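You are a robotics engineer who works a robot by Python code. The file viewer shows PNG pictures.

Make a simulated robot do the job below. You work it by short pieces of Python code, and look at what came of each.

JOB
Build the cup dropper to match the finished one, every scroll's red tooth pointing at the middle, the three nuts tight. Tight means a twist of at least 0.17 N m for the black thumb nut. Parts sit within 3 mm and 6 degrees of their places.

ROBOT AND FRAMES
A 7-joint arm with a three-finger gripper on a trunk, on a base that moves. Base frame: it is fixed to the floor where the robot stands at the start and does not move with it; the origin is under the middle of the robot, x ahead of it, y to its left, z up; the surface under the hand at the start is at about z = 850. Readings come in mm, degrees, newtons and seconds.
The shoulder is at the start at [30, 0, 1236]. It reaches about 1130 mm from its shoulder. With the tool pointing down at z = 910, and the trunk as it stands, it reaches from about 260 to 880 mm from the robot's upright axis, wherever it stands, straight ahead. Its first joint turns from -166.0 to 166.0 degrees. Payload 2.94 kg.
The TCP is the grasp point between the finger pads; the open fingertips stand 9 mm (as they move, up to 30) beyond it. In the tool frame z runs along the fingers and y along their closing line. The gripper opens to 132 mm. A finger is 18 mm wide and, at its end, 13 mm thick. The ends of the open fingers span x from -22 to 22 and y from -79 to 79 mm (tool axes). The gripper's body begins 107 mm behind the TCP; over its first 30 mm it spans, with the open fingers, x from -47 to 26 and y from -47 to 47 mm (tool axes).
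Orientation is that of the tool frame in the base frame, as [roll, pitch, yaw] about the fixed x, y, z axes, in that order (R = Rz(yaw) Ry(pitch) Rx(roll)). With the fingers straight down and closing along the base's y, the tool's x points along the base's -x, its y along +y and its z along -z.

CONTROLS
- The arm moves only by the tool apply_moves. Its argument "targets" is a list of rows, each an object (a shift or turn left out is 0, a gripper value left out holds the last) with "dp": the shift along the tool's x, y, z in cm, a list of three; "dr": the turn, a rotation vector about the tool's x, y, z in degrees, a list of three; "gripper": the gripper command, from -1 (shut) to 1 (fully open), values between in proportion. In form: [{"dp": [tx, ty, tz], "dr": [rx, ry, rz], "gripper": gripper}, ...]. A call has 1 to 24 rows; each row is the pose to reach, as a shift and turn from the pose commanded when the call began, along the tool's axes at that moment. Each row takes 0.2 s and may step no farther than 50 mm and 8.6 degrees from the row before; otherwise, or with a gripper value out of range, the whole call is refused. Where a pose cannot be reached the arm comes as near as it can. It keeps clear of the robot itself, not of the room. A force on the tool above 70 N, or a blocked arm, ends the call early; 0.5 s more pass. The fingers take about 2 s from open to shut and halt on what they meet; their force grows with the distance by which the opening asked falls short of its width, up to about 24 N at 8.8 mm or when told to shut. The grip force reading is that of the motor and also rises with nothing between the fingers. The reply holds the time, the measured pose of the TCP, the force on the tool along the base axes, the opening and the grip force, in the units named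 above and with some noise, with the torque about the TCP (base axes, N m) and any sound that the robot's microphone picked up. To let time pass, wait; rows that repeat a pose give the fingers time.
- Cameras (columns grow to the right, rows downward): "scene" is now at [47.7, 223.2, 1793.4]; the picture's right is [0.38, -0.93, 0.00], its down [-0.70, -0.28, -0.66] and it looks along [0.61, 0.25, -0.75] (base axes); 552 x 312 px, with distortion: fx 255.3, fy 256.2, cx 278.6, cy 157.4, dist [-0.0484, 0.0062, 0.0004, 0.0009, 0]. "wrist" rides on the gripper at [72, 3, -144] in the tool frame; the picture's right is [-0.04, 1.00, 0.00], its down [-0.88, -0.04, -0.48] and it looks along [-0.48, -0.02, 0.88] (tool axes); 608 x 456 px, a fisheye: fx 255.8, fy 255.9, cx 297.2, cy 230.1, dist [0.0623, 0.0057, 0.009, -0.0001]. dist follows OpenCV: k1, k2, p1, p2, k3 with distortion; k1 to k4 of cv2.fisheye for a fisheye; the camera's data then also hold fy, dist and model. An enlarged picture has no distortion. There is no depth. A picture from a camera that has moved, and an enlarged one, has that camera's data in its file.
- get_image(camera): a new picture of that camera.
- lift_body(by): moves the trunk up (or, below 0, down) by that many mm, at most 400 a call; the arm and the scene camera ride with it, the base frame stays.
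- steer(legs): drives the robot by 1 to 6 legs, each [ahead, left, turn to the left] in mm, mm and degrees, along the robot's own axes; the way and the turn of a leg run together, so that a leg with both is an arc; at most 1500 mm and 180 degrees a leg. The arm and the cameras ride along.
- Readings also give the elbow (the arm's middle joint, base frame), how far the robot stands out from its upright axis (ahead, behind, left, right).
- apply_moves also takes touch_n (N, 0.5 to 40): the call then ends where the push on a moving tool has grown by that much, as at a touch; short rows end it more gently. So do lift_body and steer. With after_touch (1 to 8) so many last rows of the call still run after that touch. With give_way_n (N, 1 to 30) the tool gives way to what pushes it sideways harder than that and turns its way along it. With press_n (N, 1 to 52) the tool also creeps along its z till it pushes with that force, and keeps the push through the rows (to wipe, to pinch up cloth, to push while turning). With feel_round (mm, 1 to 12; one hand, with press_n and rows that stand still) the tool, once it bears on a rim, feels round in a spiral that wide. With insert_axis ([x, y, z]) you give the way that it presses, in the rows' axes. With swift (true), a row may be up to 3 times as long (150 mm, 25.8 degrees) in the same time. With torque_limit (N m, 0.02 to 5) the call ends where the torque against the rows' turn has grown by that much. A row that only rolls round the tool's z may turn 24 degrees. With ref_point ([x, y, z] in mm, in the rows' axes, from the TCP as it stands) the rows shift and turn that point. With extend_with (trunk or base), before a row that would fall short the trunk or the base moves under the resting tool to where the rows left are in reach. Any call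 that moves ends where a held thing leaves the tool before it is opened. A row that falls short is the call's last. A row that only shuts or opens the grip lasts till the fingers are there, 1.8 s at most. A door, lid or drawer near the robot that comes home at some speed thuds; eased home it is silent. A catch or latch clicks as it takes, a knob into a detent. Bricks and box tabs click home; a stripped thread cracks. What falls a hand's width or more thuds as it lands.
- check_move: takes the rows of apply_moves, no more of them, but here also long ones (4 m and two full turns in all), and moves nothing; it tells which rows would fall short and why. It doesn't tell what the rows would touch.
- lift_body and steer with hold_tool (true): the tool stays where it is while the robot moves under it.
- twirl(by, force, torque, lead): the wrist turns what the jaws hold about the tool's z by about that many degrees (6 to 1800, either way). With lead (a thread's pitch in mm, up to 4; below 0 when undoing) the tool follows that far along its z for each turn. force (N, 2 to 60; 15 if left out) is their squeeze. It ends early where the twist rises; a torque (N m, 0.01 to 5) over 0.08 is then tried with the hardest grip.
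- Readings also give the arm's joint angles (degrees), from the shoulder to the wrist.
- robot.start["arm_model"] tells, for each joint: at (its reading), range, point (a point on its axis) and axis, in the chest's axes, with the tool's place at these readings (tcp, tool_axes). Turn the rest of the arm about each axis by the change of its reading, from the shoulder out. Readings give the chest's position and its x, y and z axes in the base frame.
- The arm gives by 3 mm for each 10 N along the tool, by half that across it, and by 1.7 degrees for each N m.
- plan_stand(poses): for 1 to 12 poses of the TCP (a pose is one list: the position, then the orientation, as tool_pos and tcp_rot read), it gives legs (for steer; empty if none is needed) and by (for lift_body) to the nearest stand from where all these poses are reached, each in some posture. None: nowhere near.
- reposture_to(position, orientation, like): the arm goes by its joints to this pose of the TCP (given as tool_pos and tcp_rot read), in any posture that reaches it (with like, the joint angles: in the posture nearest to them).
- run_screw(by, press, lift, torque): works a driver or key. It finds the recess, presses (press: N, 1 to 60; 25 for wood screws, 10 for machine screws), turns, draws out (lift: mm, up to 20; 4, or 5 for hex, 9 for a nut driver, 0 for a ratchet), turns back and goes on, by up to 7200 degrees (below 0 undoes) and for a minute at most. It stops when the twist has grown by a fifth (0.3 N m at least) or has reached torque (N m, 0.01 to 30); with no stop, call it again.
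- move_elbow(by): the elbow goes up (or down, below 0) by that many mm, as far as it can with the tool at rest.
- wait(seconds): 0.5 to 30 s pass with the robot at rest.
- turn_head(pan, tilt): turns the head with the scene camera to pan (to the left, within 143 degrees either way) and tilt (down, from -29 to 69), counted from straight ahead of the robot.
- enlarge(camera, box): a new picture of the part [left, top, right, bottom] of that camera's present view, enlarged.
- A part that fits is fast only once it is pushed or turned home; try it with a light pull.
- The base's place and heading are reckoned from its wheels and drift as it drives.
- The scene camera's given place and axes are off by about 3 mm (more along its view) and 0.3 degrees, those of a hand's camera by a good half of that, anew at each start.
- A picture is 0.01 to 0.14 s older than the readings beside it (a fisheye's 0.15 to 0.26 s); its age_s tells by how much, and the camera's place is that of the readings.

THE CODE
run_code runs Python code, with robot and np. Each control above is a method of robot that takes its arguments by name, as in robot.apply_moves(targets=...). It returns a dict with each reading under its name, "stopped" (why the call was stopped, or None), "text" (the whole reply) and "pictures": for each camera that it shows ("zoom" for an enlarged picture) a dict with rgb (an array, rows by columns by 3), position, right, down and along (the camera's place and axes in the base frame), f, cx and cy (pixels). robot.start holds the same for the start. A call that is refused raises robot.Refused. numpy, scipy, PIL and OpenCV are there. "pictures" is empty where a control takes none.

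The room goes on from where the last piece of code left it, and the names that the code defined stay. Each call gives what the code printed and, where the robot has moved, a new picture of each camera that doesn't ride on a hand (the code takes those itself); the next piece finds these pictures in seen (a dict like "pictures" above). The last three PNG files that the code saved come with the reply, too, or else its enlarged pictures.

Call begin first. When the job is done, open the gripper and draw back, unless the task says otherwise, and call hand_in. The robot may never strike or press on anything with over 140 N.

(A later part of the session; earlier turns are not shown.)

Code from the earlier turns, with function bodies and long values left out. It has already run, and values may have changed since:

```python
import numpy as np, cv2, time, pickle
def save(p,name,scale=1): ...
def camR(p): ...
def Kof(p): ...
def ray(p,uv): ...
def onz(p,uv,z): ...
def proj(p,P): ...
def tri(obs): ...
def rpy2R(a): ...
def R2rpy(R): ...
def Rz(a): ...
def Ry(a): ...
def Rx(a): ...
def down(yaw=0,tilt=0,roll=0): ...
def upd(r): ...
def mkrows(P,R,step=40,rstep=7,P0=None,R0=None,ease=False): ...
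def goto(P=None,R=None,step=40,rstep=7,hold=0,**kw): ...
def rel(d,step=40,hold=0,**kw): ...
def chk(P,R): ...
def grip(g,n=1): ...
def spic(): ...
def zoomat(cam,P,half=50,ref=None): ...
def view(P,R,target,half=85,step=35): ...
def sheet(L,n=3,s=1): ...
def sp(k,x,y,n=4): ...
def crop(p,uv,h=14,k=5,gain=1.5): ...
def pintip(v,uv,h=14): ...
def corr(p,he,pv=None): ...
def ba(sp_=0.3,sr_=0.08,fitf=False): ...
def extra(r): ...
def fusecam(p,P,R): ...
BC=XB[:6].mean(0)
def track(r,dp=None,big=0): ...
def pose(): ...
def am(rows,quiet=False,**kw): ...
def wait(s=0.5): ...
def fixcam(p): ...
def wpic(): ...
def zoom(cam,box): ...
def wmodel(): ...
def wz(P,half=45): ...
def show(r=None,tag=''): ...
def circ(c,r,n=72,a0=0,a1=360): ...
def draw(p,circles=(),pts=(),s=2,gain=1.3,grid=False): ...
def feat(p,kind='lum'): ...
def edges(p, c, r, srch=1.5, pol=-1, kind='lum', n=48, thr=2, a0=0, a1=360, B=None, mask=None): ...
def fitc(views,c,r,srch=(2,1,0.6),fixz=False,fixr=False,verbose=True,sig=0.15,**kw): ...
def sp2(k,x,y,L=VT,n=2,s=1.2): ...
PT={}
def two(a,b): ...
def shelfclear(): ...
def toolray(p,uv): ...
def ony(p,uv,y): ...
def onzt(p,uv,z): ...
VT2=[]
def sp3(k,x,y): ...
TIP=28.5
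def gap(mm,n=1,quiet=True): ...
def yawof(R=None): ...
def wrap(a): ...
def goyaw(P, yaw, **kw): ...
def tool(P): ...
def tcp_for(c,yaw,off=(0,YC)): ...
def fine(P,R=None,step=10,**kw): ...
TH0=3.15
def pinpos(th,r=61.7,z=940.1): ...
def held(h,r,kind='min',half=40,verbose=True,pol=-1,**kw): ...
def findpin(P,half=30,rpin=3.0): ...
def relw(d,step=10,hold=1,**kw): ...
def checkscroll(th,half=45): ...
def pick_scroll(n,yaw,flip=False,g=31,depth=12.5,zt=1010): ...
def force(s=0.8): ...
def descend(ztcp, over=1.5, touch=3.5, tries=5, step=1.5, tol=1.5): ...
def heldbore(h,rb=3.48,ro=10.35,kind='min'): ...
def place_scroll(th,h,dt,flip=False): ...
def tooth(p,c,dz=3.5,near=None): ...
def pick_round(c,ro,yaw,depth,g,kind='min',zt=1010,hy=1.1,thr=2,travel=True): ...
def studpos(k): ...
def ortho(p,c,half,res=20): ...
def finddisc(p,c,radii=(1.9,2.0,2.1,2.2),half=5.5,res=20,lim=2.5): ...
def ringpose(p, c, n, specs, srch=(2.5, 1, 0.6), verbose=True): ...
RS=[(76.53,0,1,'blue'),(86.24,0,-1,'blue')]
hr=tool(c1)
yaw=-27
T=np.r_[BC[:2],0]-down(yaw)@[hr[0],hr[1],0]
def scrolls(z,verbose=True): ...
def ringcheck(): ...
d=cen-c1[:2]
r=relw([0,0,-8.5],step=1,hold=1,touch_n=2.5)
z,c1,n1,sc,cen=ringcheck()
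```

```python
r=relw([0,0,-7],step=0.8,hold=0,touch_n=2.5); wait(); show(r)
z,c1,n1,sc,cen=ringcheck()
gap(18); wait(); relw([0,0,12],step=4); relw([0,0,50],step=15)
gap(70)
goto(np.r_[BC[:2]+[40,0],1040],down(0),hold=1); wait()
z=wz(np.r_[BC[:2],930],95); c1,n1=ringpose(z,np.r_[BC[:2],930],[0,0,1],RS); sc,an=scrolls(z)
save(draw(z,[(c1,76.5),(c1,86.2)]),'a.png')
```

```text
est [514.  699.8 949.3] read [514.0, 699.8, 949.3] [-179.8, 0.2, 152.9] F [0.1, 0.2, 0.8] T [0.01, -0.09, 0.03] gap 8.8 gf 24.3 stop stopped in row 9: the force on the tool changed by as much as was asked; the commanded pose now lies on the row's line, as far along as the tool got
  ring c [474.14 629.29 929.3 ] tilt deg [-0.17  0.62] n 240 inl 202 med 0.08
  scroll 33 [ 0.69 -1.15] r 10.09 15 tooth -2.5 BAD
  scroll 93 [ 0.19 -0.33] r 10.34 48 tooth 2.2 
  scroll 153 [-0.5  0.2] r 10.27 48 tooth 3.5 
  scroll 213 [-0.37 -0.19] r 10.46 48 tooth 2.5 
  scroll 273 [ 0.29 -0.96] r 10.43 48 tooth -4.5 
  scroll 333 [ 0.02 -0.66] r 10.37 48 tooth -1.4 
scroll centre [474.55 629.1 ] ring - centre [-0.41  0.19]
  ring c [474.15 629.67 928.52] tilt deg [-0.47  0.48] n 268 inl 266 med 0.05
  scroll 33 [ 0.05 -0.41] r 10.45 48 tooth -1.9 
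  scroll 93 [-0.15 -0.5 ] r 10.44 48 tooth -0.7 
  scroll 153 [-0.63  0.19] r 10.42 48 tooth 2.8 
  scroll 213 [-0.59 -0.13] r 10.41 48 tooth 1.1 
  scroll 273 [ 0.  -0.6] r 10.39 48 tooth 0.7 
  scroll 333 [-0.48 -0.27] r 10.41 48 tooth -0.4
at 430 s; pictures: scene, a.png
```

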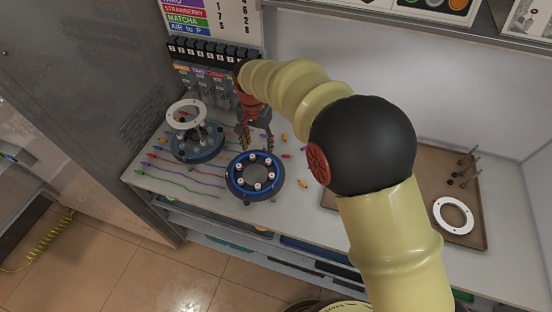

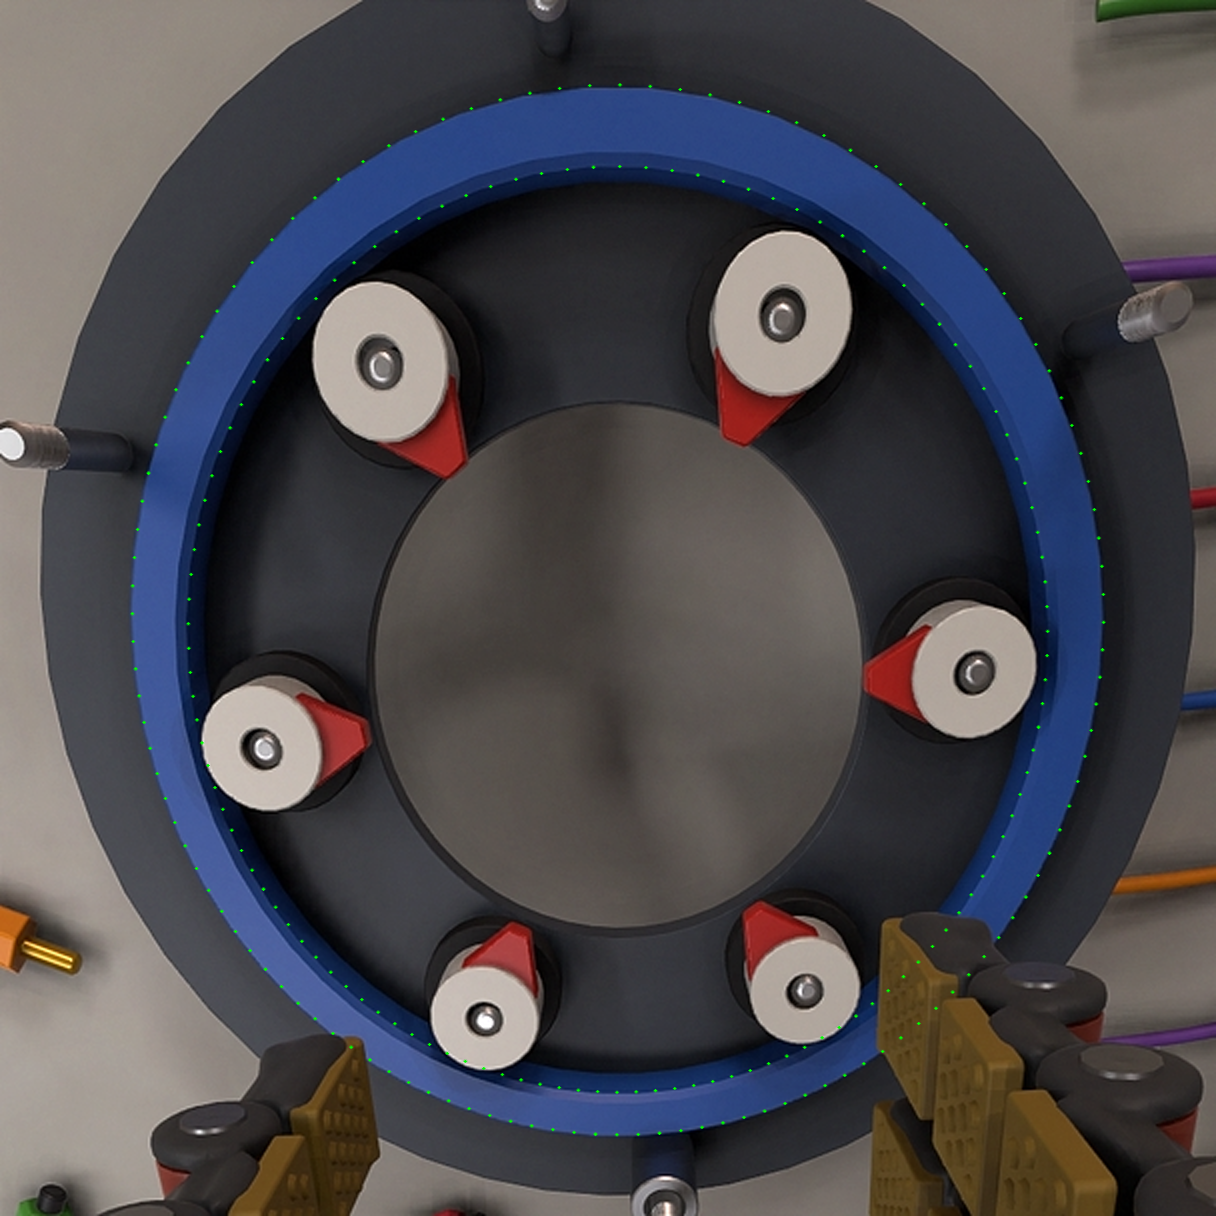

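```python
c=PT['yel'][0].copy(); c[2]=870.4
h,ims=pick_round(c,9.12,3,7,28,kind='yel',hy=1.1)
yaw=3; Pp=pinpos(TH0+180,95.6,936.2)
P,R=pose(); goto([P[0],P[1],1030])
goyaw(np.r_[tcp_for(Pp,yaw,h[:2])[:2],1030]+Rz(yaw)[:,0]*8,yaw)
fine(tcp_for(Pp,yaw,h[:2])+[0,0,h[2]+17.5+25]+Rz(yaw)[:,0]*8,down(yaw)); wait()
h,c,z1=held(h,9.12,kind='yel',half=30); print(h)
Q,z=findpin(Pp); print(Q,Pp)
save(sheet(ims+[draw(z1,[(c,9.12),(c-[0,0,17.5],9.12)],s=1),draw(z,[(Q-[0,0,1],2.7)],[Q],s=1)],2,0.9),'a.png')
```

```text
>> mean force: [0.05, -0.58, -0.33]
  circle [621.32 208.09 870.4 ] r 9.15 n 48 inl 48 med 0.02
 est [621.93 207.28 891.35] read [622.6, 207.8, 891.4] [179.8, 0.1, -176.7] F [0.2, 0.4, -0.3] T [0.01, 0.0, 0.0] gap 16.8 gf 23.9 stop None
  circle [622.27 208.39 919.25] r 9.15 n 40 inl 32 med 0.03
held [-0.25  0.8  21.11]
  circle [386.8  625.2  979.31] r 9.13 n 37 inl 27 med 0.07
[-0.31  0.79 21.1 ]
[378.2  623.78 936.2 ] [379.17 624.24 936.2 ]
at 448 s; pictures: scene, a.png
```

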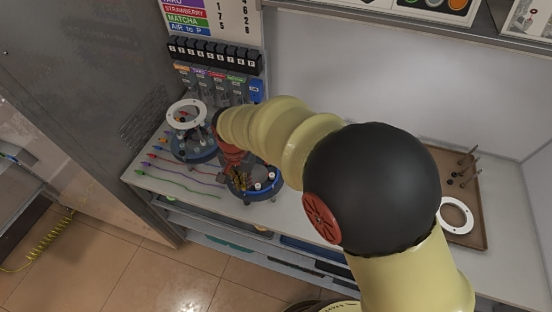

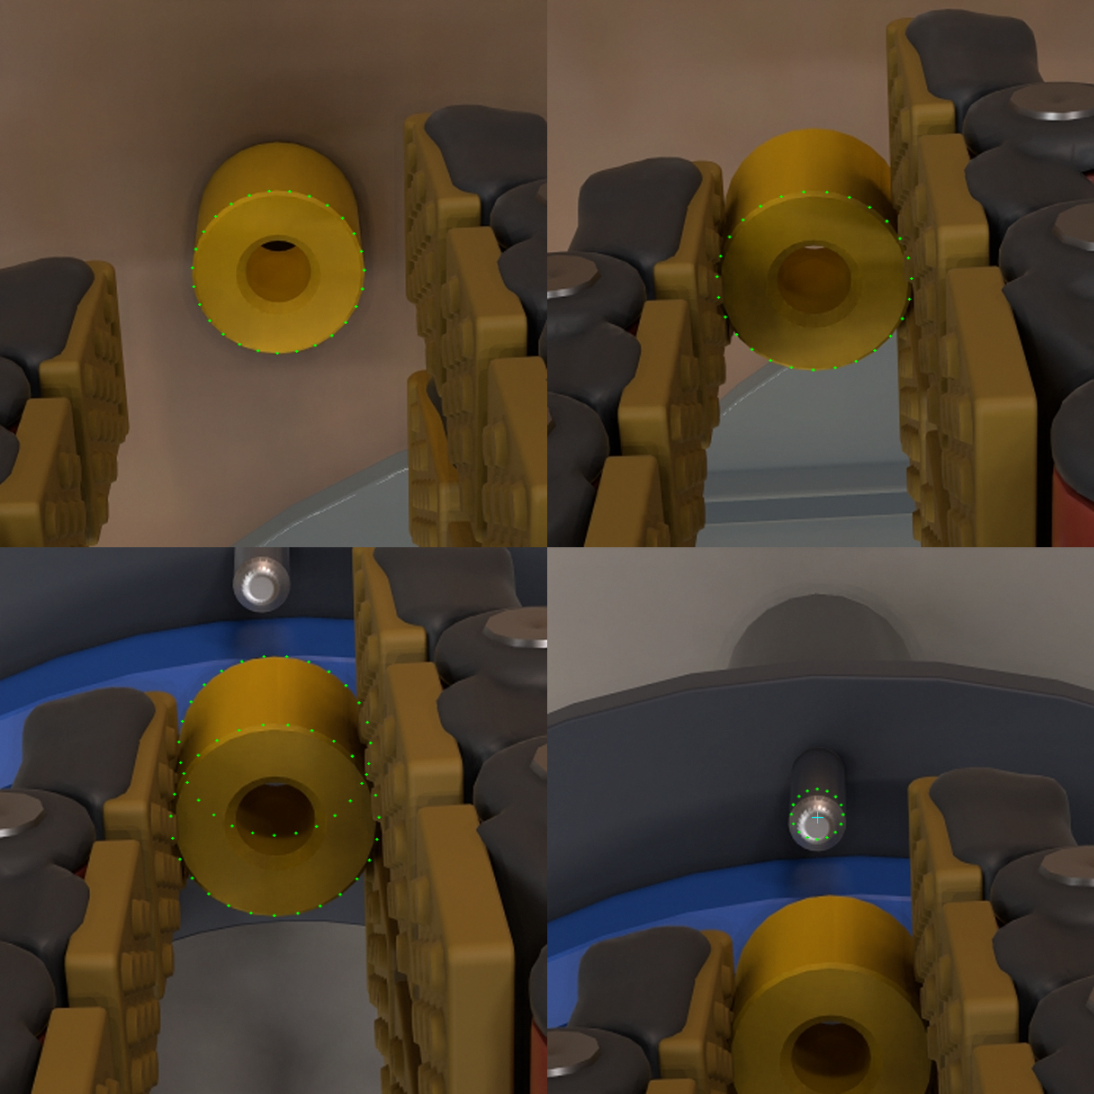

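```python
d=Q+[0.2,0,0]-c; relw([d[0],d[1],d[2]+17.5+4]); wait()
ok=descend(959,over=0.3,touch=3,step=1.2,tol=1.2); print(ok)
h2,c,z2=held(h,9.12,kind='yel',half=30); print(h2); ims=[draw(z2,[(c,9.12)],s=1)]
if ok:
    gap(27); wait(); relw([0,0,25]); wait()
    z=wz(Pp,36); c,r=fitc(z,np.r_[Pp[:2],934.5],9.12,kind='yel',fixz=True); ims.append(draw(z,[(c,r),(c-[0,0,17.5],r)],s=1))
save(sheet(ims,2,1),'a.png')
```

```text
z 968.1 (aim 959.0) F [-1.1  1.7 -0.2] T [0.03, 0.0, 0.03] touch
  z 960.7 (aim 959.0) F [2.1 0.4 0. ] T [0.02, -0.05, -0.02] touch
  z 960.8 (aim 959.0) F [ 1.   1.  -0.1] T [-0.01, -0.03, 0.01] touch
  z 960.7 (aim 959.0) F [-0.4  0.7  0.9] T [-0.01, 0.0, 0.03] touch
  z 960.7 (aim 959.0) F [ 0.3  0.5 -0.6] T [-0.01, 0.0, -0.01] touch
False
  circle [379.69 624.91 939.62] r 9.12 n 37 inl 27 med 0.07
[-0.36  0.78 21.18]
at 464 s; pictures: scene, a.png
```

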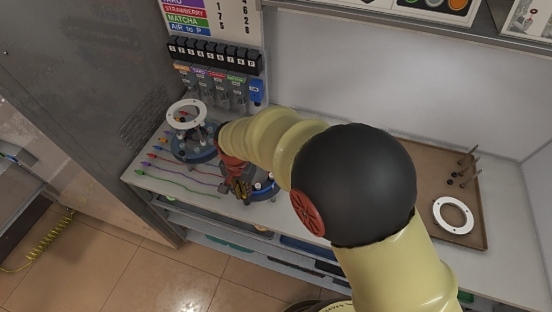

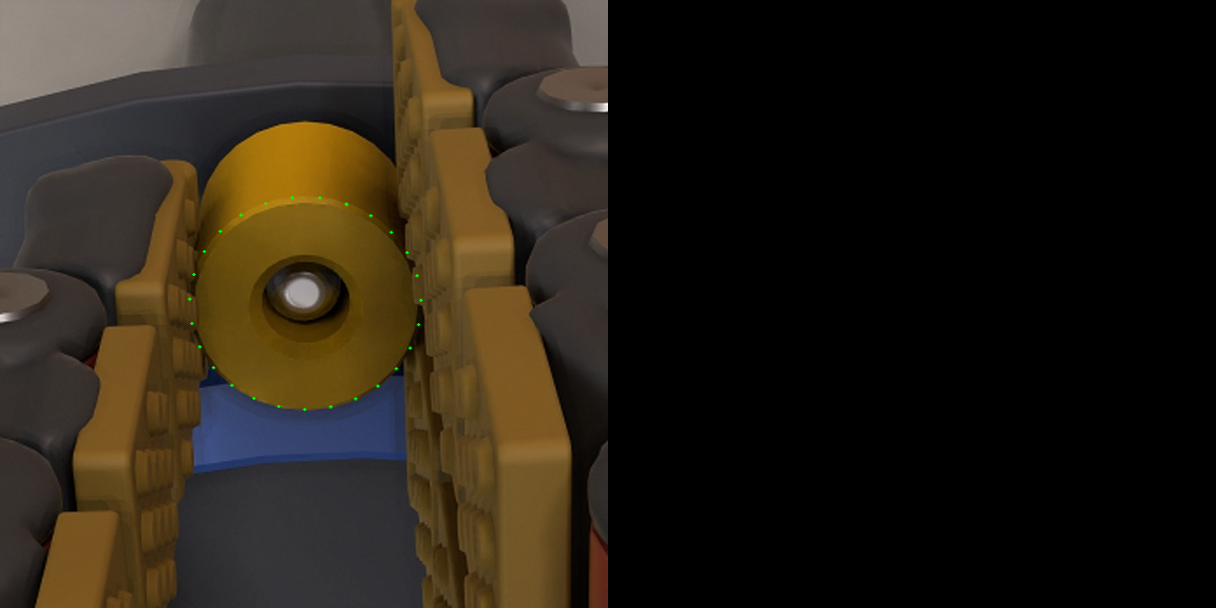

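```python
relw([0,0,1.5]); r=gap(27,quiet=False); wait(); relw([0,0,25]); wait()
z=wz(Pp,36); c,r=fitc(z,np.r_[Pp[:2],934.5],9.12,kind='yel',fixz=True); save(draw(z,[(c,r),(c-[0,0,17.5],r)],s=1.3),'a.png')
```

```text
>> mean force: [0.11, -0.3, -0.01]
  circle [378.56 624.71 934.5 ] r 9.19 n 40 inl 37 med 0.02
at 467 s; pictures: scene, a.png
```

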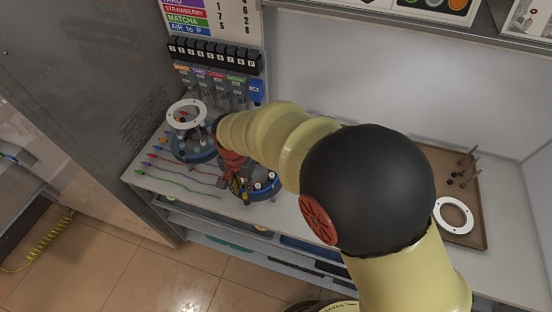

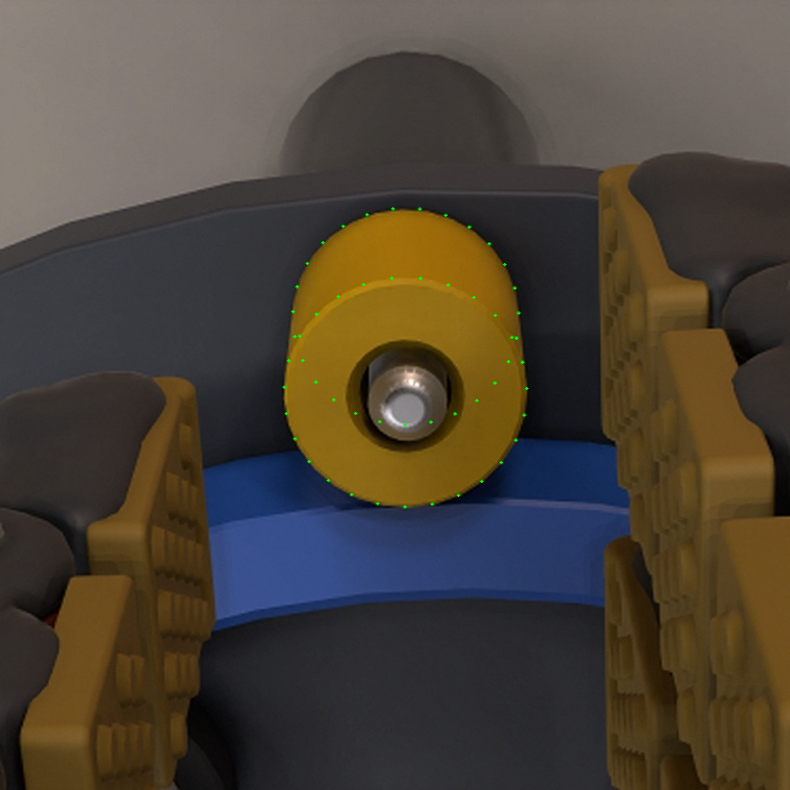

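```python
def place_spacer(k,yaw,h):
    Pp=studpos(k); P,R=pose(); goto([P[0],P[1],1040])
    goyaw(tcp_for(Pp,yaw,h[:2])+[0,0,80]+Rz(yaw)[:,0]*8,yaw)
    fine(tcp_for(Pp,yaw,h[:2])+[0,0,h[2]+27.5+20]+Rz(yaw)[:,0]*8,down(yaw)); wait()
    h,c,z1=held(h,6.58,half=30); print(h)
    z=wz(Pp,20); Q,r,sc=finddisc(z,Pp); print('stud',Q,Q-Pp,r,sc)
    ims=[draw(z,[(Q,r)],[Pp],s=1)]
    if np.linalg.norm(Q-Pp)>1.8 or sc<0.25: print('stud unsure'); return ims
    d=Q-c; relw([d[0],d[1],d[2]+27.5+4]); wait()
    ok=descend(916.5+27.5+h[2],tries=6); print(ok)
    h2,c,z2=held(h,6.6,half=30,verbose=False); ims.append(draw(z2,[(c,6.6)],s=1))
    if ok: gap(24); relw([0,0,55],step=15)
    return ims
relw([0,0,30],step=15)
c=PT['sp2'][0].copy(); c[2]=880.5
h,ims=pick_round(c,6.58,93,11,24,hy=1.3)
ims+=place_spacer(1,123,h)
save(sheet(ims,4,0.62),'a.png')
```

```text
circle [586.1  295.92 880.5 ] r 6.58 n 48 inl 48 med 0.01
 est [587.82 296.2  897.73] read [588.1, 296.1, 898.1] [180.0, -0.1, -86.9] F [-0.2, -0.6, 0.6] T [-0.01, 0.0, -0.01] gap 12.7 gf 23.9 stop None
  circle [586.95 296.05 930.31] r 6.56 n 46 inl 35 med 0.03
held [ 0.19  1.26 17.33]
  circle [ 418.84  716.49 1009.64] r 6.74 n 43 inl 29 med 0.12
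[ 0.59  1.35 17.1 ]
stud [422.84 709.71 962.  ] [0.55 0.1  0.  ] 1.9 0.38861778
  z 977.0 (aim 961.1) F [-0.4  0.6 -0.5] T [0.0, -0.02, 0.03] 
  z 961.9 (aim 961.1) F [ 0.3  0.3 -1.1] T [0.0, 0.0, 0.02] touch
True
at 498 s; pictures: scene, a.png
```

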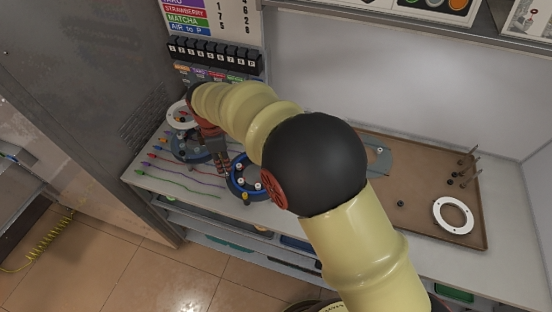

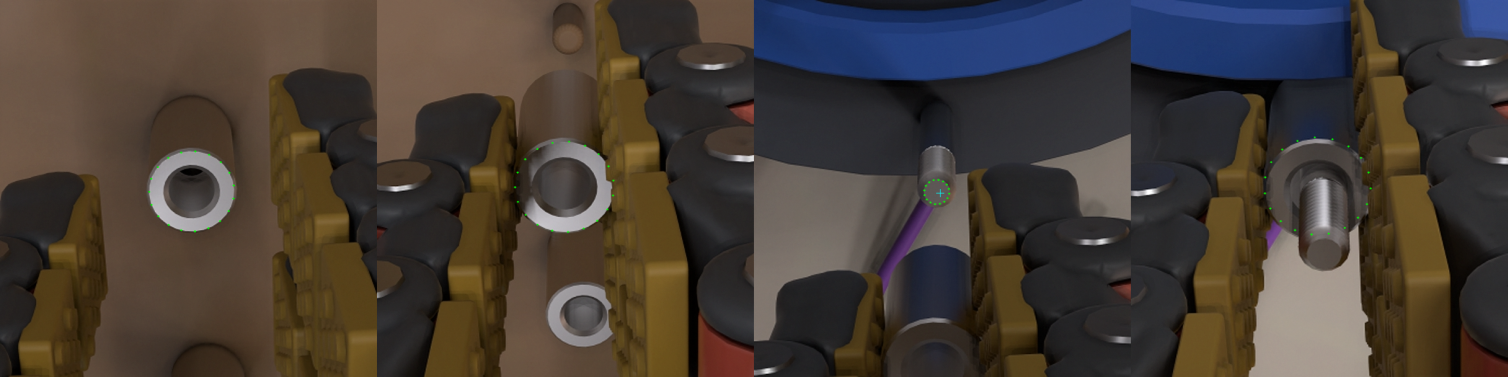

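```python
c=PT['sp3'][0].copy(); c[2]=880.5
h,ims=pick_round(c,6.58,63,11,24,hy=1.3)
ims+=place_spacer(2,63,h)
save(sheet(ims,4,0.62),'a.png')
```

```text
circle [582.48 344.01 880.5 ] r 6.56 n 48 inl 48 med 0.01
 est [583.93 343.16 897.82] read [584.6, 342.7, 897.8] [179.8, 0.4, -116.9] F [-0.1, 0.0, -0.7] T [0.03, 0.05, -0.03] gap 11.5 gf 24.1 stop None
  circle [582.52 344.57 930.2 ] r 6.62 n 41 inl 39 med 0.02
held [ 0.08  1.33 17.22]
  circle [ 434.57  550.86 1010.01] r 6.81 n 37 inl 29 med 0.08
[ 0.41  1.39 17.08]
stud [431.25 543.76 962.  ] [-0.15 -0.35  0.  ] 1.9 0.4495392
  z 977.9 (aim 961.1) F [-3.1  1.2 -1.1] T [0.0, 0.08, 0.0] 
  z 961.9 (aim 961.1) F [-2.7  1.2  0.1] T [0.02, 0.05, -0.01] touch
True
at 528 s; pictures: scene, a.png
```

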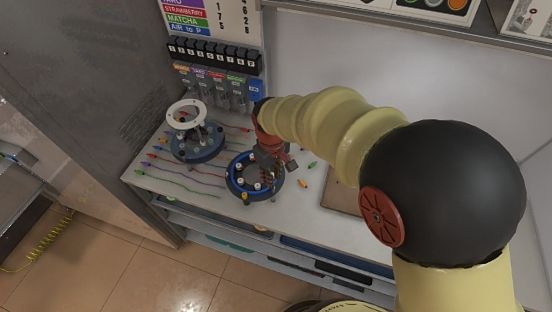

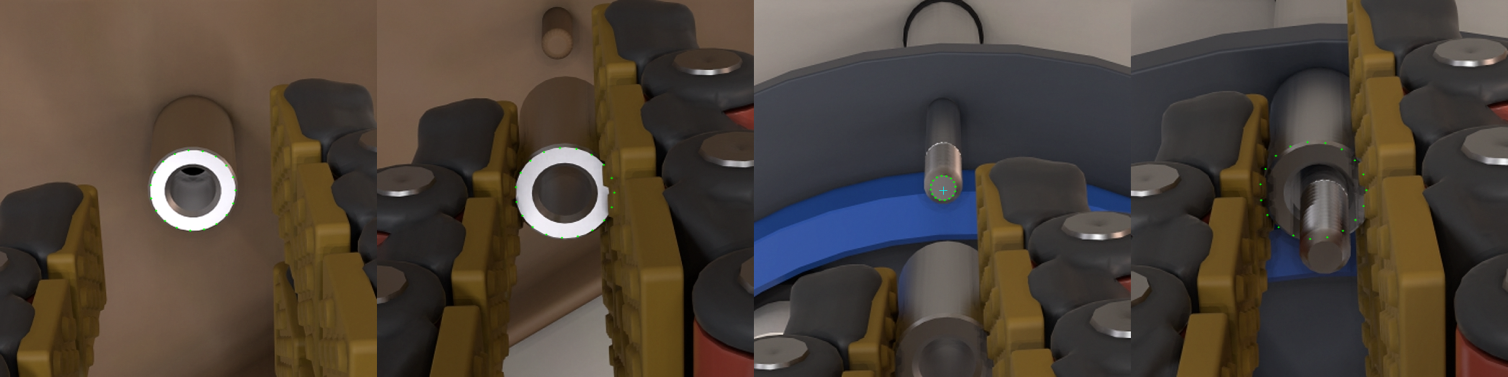

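```python
gap(110)
goyaw(np.r_[BC[:2]+[72,-4],1075],0); fine(np.r_[BC[:2]+[72,-4],1070],down(0)); wait()
z=wz(np.r_[BC[:2],930],100); c1,n1=ringpose(z,np.r_[BC[:2],929],[0,0,1],RS); save(draw(z,s=2),'a.png')
ims=[];cs=[];ts=[]
for k in range(6):
    th=TH0+30+60*k; c=pinpos(th,z=940.5); z=wz(c,28); c,r=fitc(z,c,10.42,srch=(2.5,1,0.5),kind='min',fixz=True,verbose=False); t=tooth(z,c,near=th+180)
    cs.append(c); ts.append(t)
    im,g=ortho(z,c+[0,0,-3.5]+(c-z['position'])*[0,0,0],22,10); im=np.clip(im*1.5,0,255).astype(np.uint8)
    e=np.array([220,220])+220*Rz(th+180)[:2,0]; cv2.line(im,(220,220),tuple(e.astype(int).tolist()),(0,255,0),1); ims.append(im)
cen=np.mean(cs,0); print(cen)
for c,t in zip(cs,ts): print(c,'err %.1f'%wrap(t-np.degrees(np.arctan2(*(cen-c)[1::-1]))))
save(sheet(ims,3),'b.png')
```

```text
ring c [474.71 629.71 928.62] tilt deg [-1.19 -0.06] n 293 inl 293 med 0.03
[475.49 629.12 940.5 ]
[527.56 662.86 940.5 ] err 0.2
[472.23 690.59 940.5 ] err -0.5
[419.97 657.36 940.5 ] err 2.4
[423.52 595.43 940.5 ] err 0.3
[479.23 567.17 940.5 ] err 0.4
[530.41 601.31 940.5 ] err 0.6
at 534 s; pictures: scene, a.png, b.png
```

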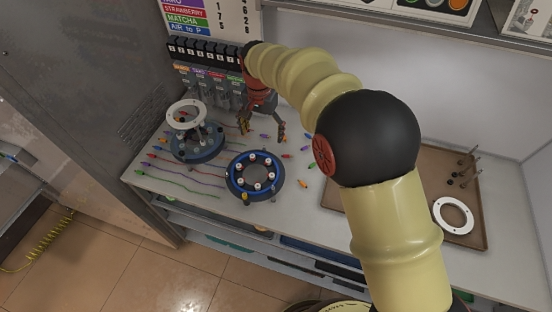

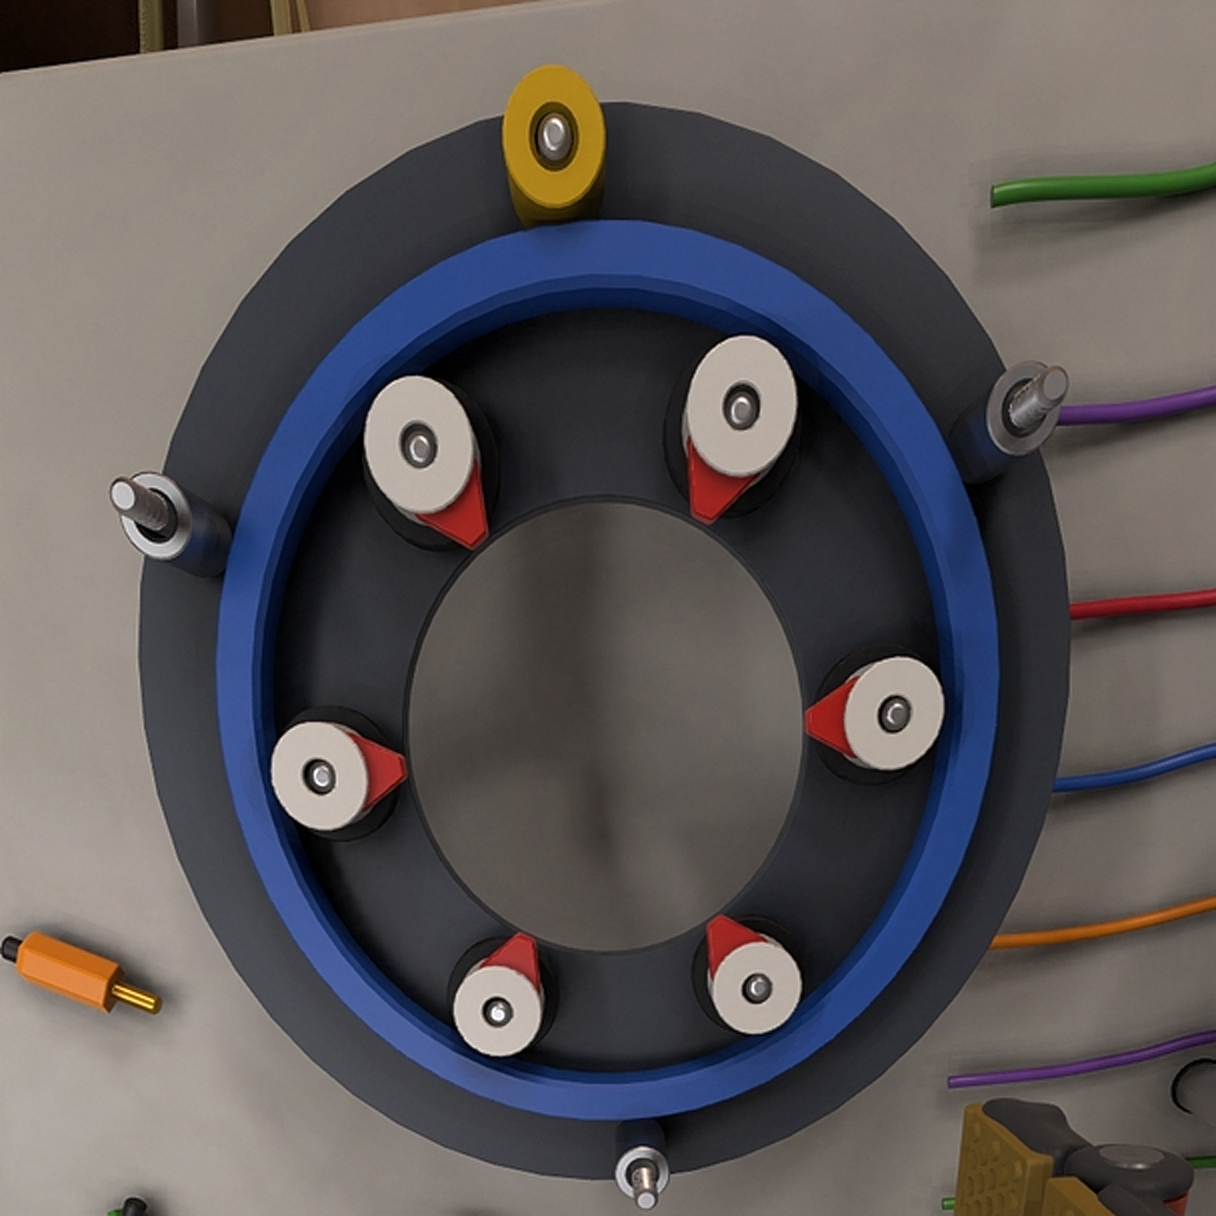

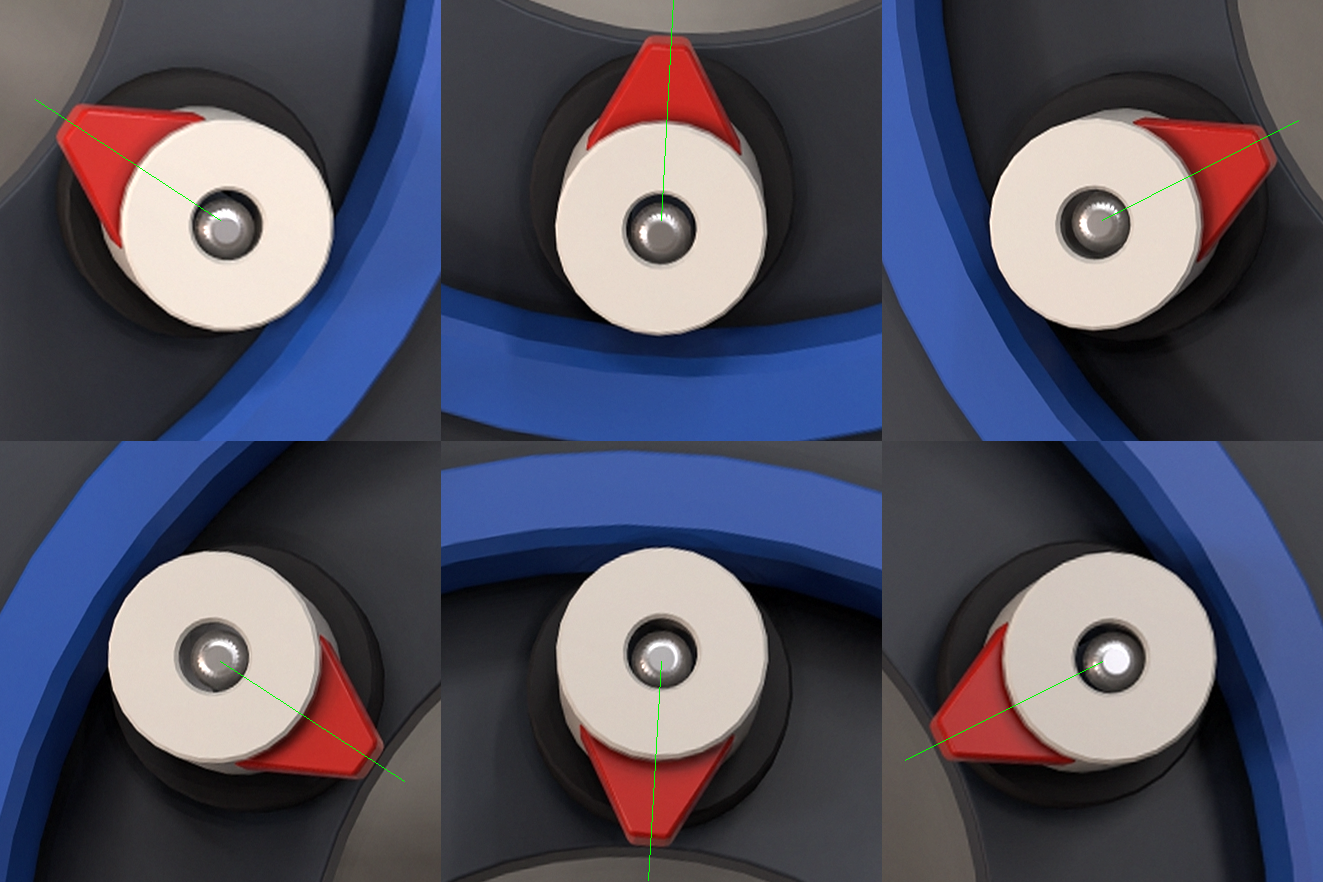

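```python
KC=np.array([744.9,270.1,863.]); yaw=93.5
G=KC+Rz(183.5)[:,0]*76
gap(76)
goto([540,480,1040],down(20)); goyaw([620,280,1000],yaw)
fine(tcp_for(G,yaw)+[0,0,TIP+40],down(yaw),step=20); wait(); print(shelfclear())
z=zoom('wrist',[80,60,380,360]); KV=[z]
save(draw(z,s=2),'a.png')
zz=wz(G+Rz(183.5)[:,0]*30+[0,-40,0],30); save(draw(zz,s=1.5),'b.png')
```

```text
96
at 542 s; pictures: scene, a.png, b.png
```

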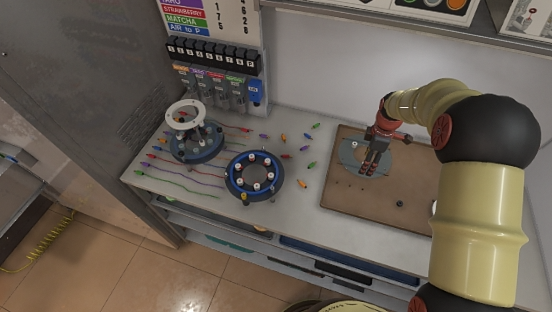

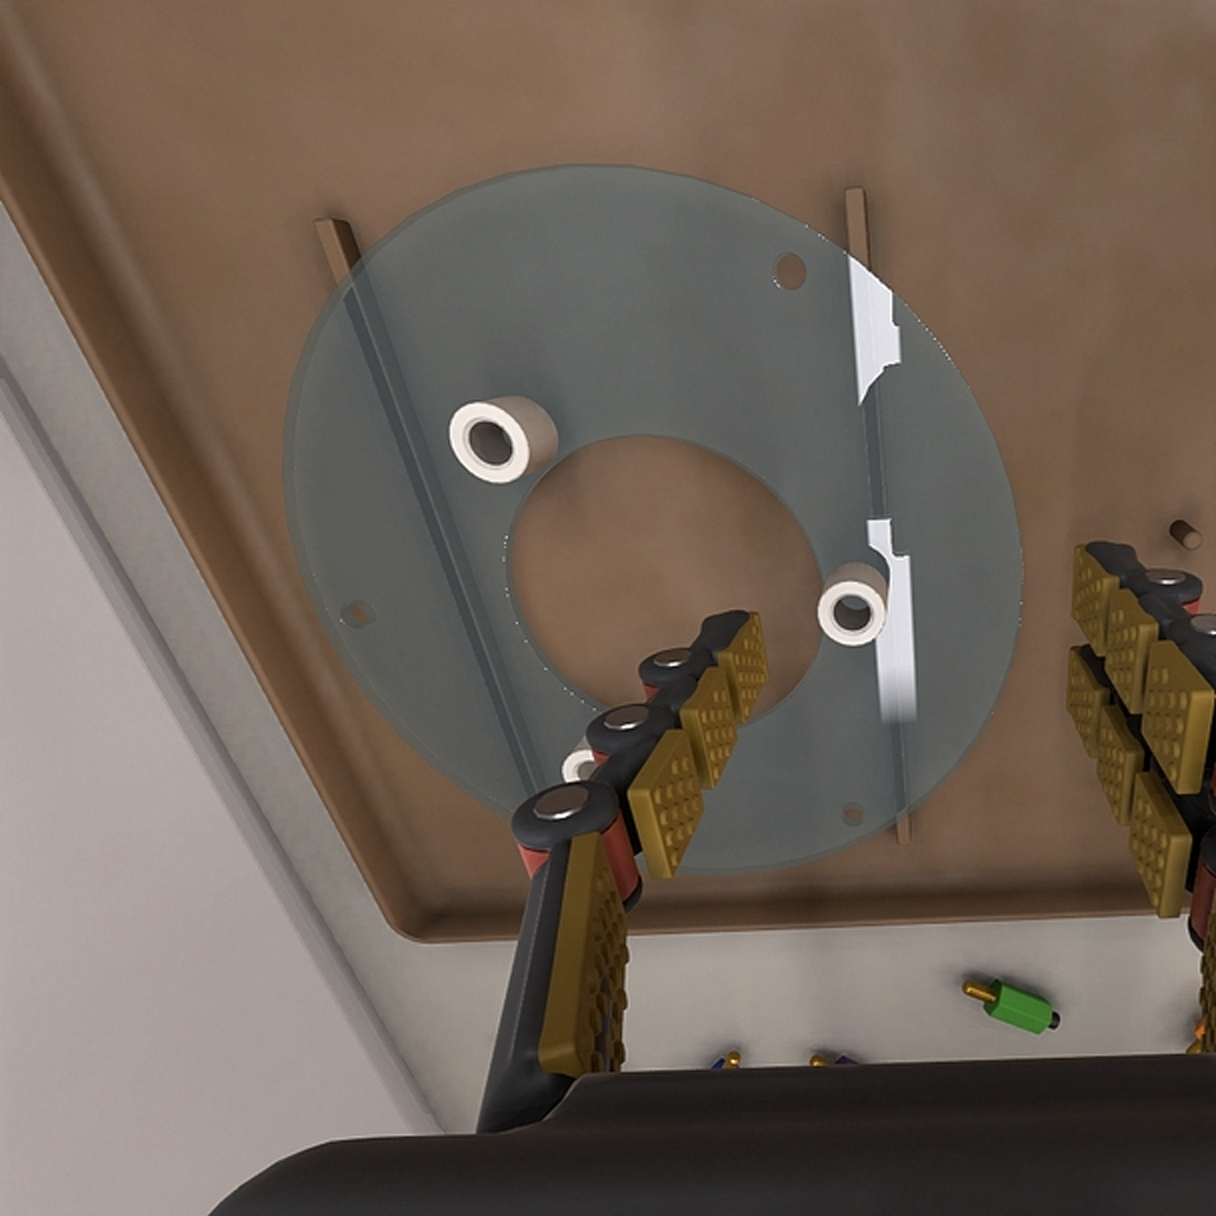

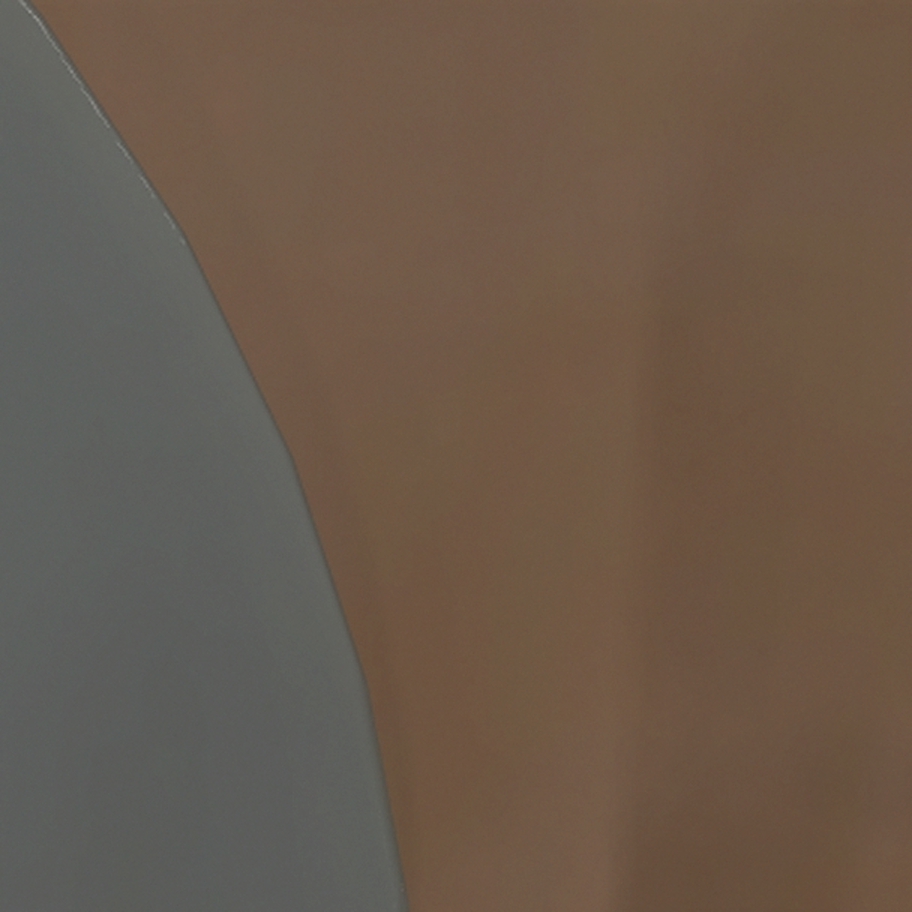

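```python
ims=[];KZ={}
for n,u in [('c0',(790,271)),('c1',(852,814)),('c2',(357,613))]:
    P=onz(KV[0],np.array(u)/2,860); z=wz(P,20); KZ[n]=z; print(n,P); ims.append(draw(z,[(P,3.8)],s=1,gain=1.6))
for n in ('k0','k1'):
    P=PT[n][0]; z=wz(P,30); KZ[n]=z
    c,r=fitc([z]+VT2[:3],P,9.45,kind='min'); c,r=fitc(z,c,9.45,kind='min',fixz=True); ci,ri=fitc(z,c,5.3,kind='min',pol=1,fixz=True,srch=(1,0.5)); PT[n]=(c,r)
    ims.append(draw(z,[(c,r),(c-[0,0,18],r),(ci,ri)],s=1))
save(sheet(ims,3,0.85),'a.png')
for zz_ in (858,860,862,864):
    print(zz_); fitc(KV[0],np.r_[KC[:2],zz_],106,srch=(3,1.5,0.7),kind='blue',pol=-1,n=120,fixz=True,thr=1); fitc(KV[0],np.r_[KC[:2],zz_],46.5,srch=(3,1.5,0.7),kind='blue',pol=1,n=120,fixz=True,thr=1)
```

```text
c0 [701.26 183.9  860.  ]
c1 [690.18 351.06 860.  ]
c2 [840.58 277.09 860.  ]
  circle [686.92 266.25 881.5 ] r 9.46 n 176 inl 126 med 0.10
  circle [686.43 266.36 881.5 ] r 9.45 n 48 inl 43 med 0.02
  circle [686.34 266.14 881.5 ] r 5.26 n 48 inl 48 med 0.01
  circle [773.32 222.32 884.91] r 9.31 n 164 inl 134 med 0.11
  circle [773.3  222.33 884.91] r 9.30 n 48 inl 48 med 0.02
  circle [772.99 222.23 884.91] r 5.16 n 48 inl 48 med 0.01
858
  circle [745.26 271.33 858.  ] r 109.00 n 109 inl 108 med 0.08
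  circle [744.31 271.03 858.  ] r 47.05 n 107 inl 102 med 0.10
860
  circle [744.82 271.26 860.  ] r 108.51 n 111 inl 110 med 0.04
  circle [743.61 270.29 860.  ] r 46.62 n 107 inl 102 med 0.10
862
  circle [744.12 270.69 862.  ] r 107.62 n 112 inl 111 med 0.04
  circle [742.92 269.54 862.  ] r 46.17 n 107 inl 103 med 0.10
864
  circle [743.4  269.95 864.  ] r 106.61 n 112 inl 111 med 0.04
  circle [742.29 268.9  864.  ] r 45.81 n 105 inl 101 med 0.09
at 542 s; pictures: a.png
```

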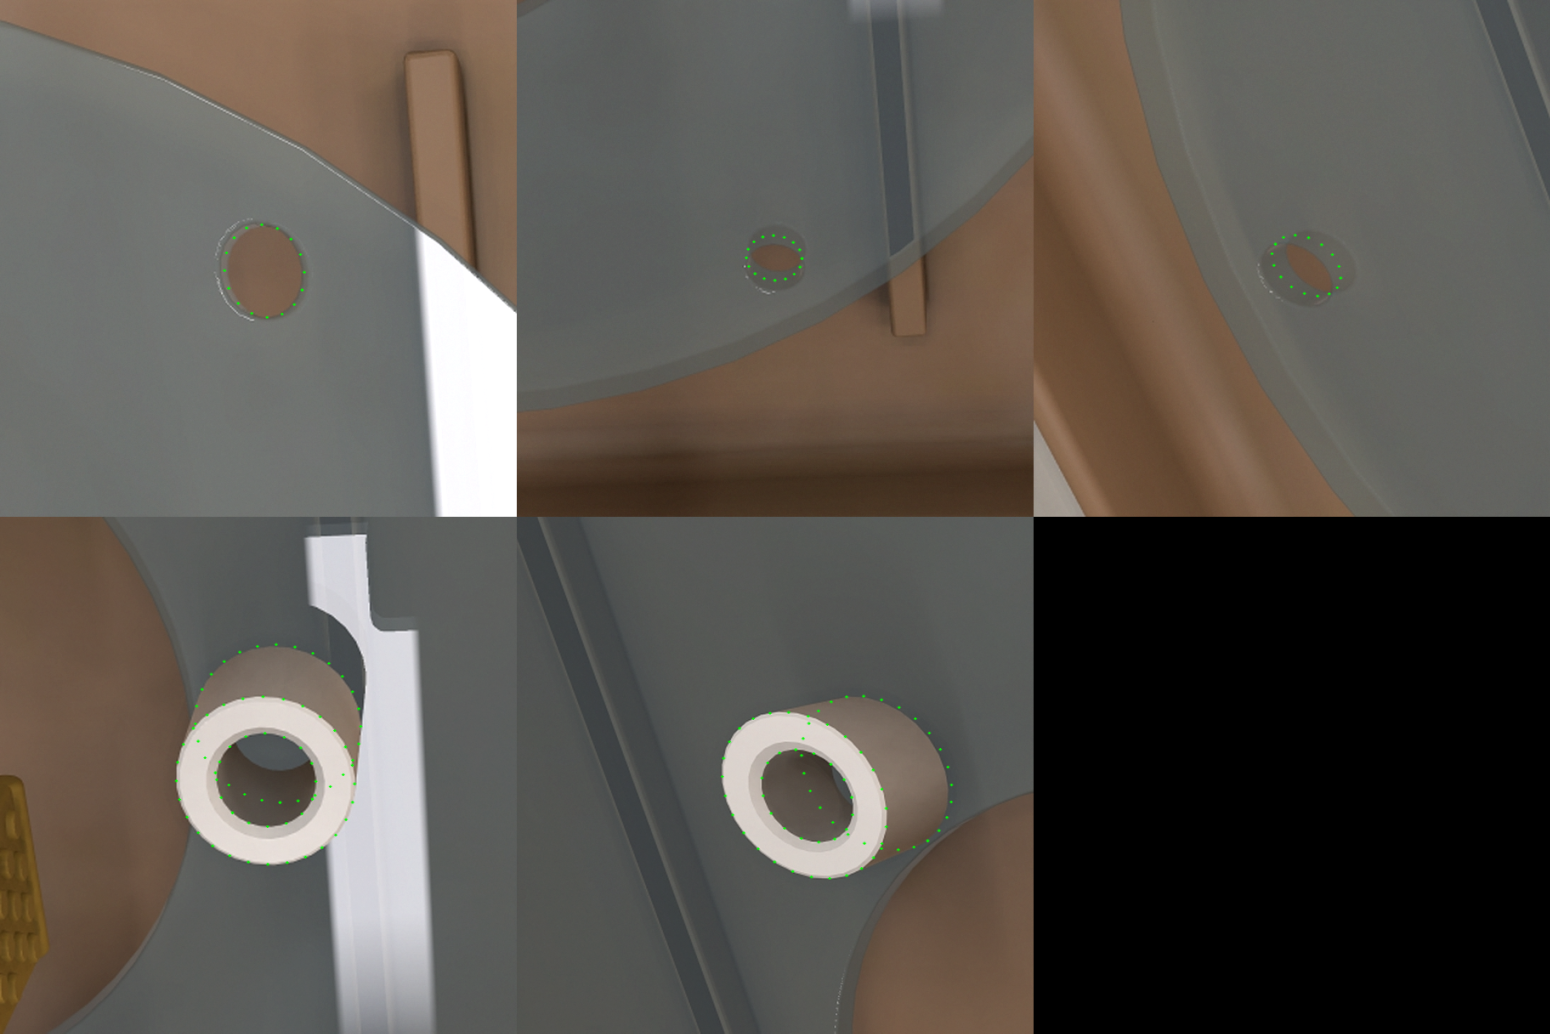

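```python
KC=np.array([744.3,270.3,864.]); G=KC+Rz(183.8)[:,0]*76.2; yaw=93.8
gap(72)
fine(tcp_for(G,yaw)+[0,0,TIP-1],down(yaw),step=8,touch_n=4); show()
r=relw([0,0,-14],step=1,hold=0,touch_n=2.5); show(r)
z=zoom('wrist',[220,140,390,310]); save(draw(z,s=1.5),'a.png')
```

```text
est [668.74 265.25 892.02] read [668.7, 265.2, 893.0] [179.9, 0.0, -86.4] F [-0.5, -0.5, -0.2] T [-0.03, 0.0, -0.01] gap 72.4 gf 0.1 stop None
 est [668.3 265.8 882.3] read [668.3, 265.8, 882.3] [-180.0, 0.0, -86.4] F [0.1, -0.4, 0.6] T [-0.03, -0.07, -0.01] gap 72.4 gf 0.0 stop stopped in row 14: the force on the tool changed by as much as was asked; the commanded pose now lies on the row's line, as far along as the tool got
at 549 s; pictures: scene, a.png
```

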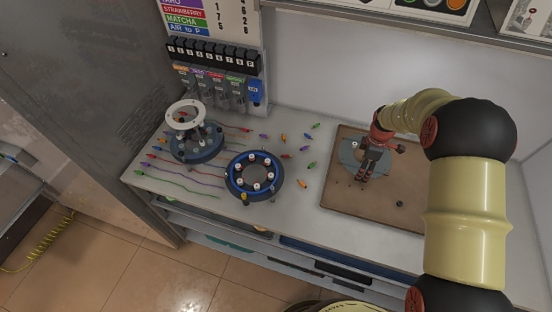

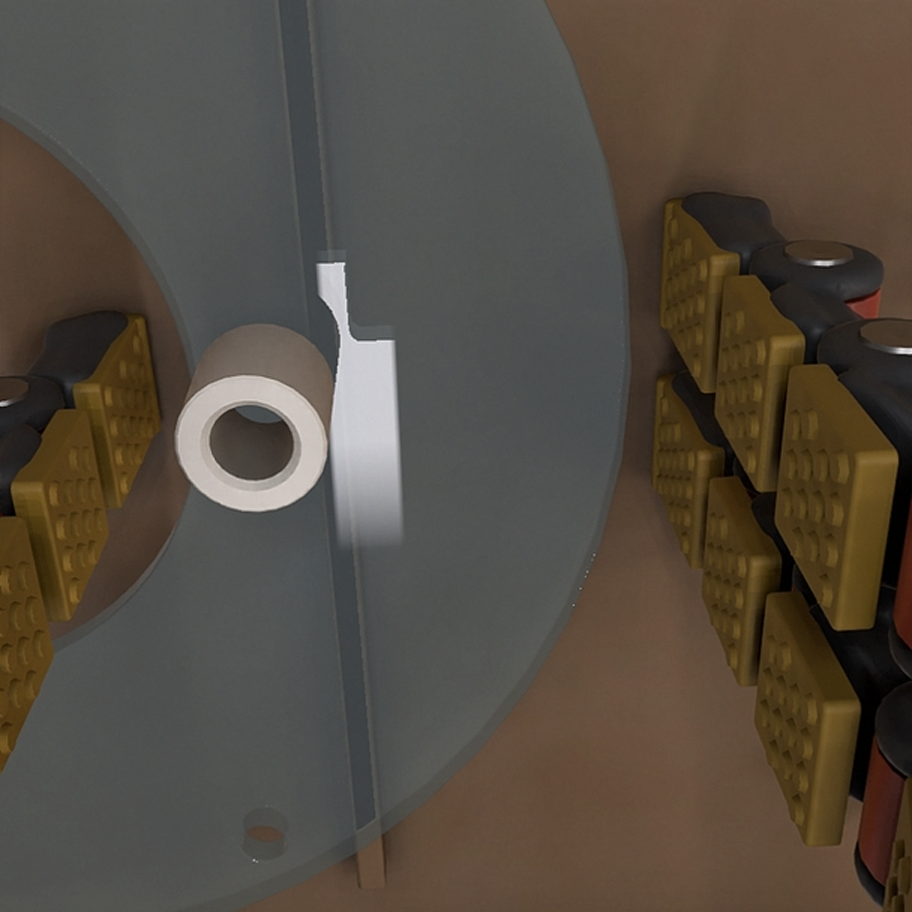

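```python
relw([0,0,2.3]); gap(0); wait(); show()
def sockets(cs,verbose=True):
    out=[];ims=[]
    for c in cs:
        z=wz(c,32); c1,r=fitc(z,c,9.45,srch=(3,1.5,0.6),kind='min',fixz=True,verbose=verbose); out.append((c1,r)); ims.append(draw(z,[(c1,r),(c1-[0,0,17.5],r)],s=1))
    return out,ims
K0=[np.r_[KC[:2]+Rz(a)[:2,0]*58,881.5] for a in (183.8,303.8)]
o,ims=sockets(K0); hk=[tool(c) for c,r in o]; print(hk)
CS=[(106.6,0,-1,'blue'),(46.0,0,1,'blue')]
z0=zoom('wrist',[50,50,370,370]); c0,n0=ringpose(z0,KC,[0,0,1],CS); hc=tool(c0); print(hc)
relw([0,0,25],step=4); wait(1); show()
P,R=pose(); o,ims2=sockets([P+R@x for x in hk]); print([tool(c) for c,r in o])
z1=zoom('wrist',[50,50,370,370]); c1,n1=ringpose(z1,P+R@hc,[0,0,1],CS); print(tool(c1))
save(sheet([z0,z1],2,1.2),'a.png')
```

```text
est [668.15 266.34 883.9 ] read [667.6, 266.1, 883.1] [179.8, -0.1, -86.0] F [0.1, 0.3, 3.2] T [0.02, -0.19, -0.04] gap 60.7 gf 23.5 stop None
  circle [687.05 265.68 881.5 ] r 9.44 n 48 inl 46 med 0.03
  circle [775.78 222.57 881.5 ] r 9.45 n 48 inl 48 med 0.01
[array([  2.08, -18.72,   2.38]), array([  51.27, -104.23,    2.16])]
  ring c [743.71 269.08 863.3 ] tilt deg [-0.37 -0.55] n 223 inl 208 med 0.08
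[  2.61 -75.54  20.38]
 est [668.44 266.86 908.81] read [668.9, 267.7, 908.5] [179.7, 0.0, -86.0] F [0.0, 0.8, -2.9] T [-0.02, 0.12, 0.01] gap 60.7 gf 23.3 stop None
  circle [686.99 266.05 906.33] r 9.43 n 48 inl 46 med 0.02
  circle [775.64 223.01 906.1 ] r 9.43 n 48 inl 48 med 0.02
[array([  2.16, -18.7 ,   2.21]), array([  51.28, -104.13,    1.99])]
  ring c [743.54 269.6  887.81] tilt deg [-0.33 -0.62] n 221 inl 202 med 0.07
[  2.57 -75.45  20.43]
at 554 s; pictures: scene, a.png
```

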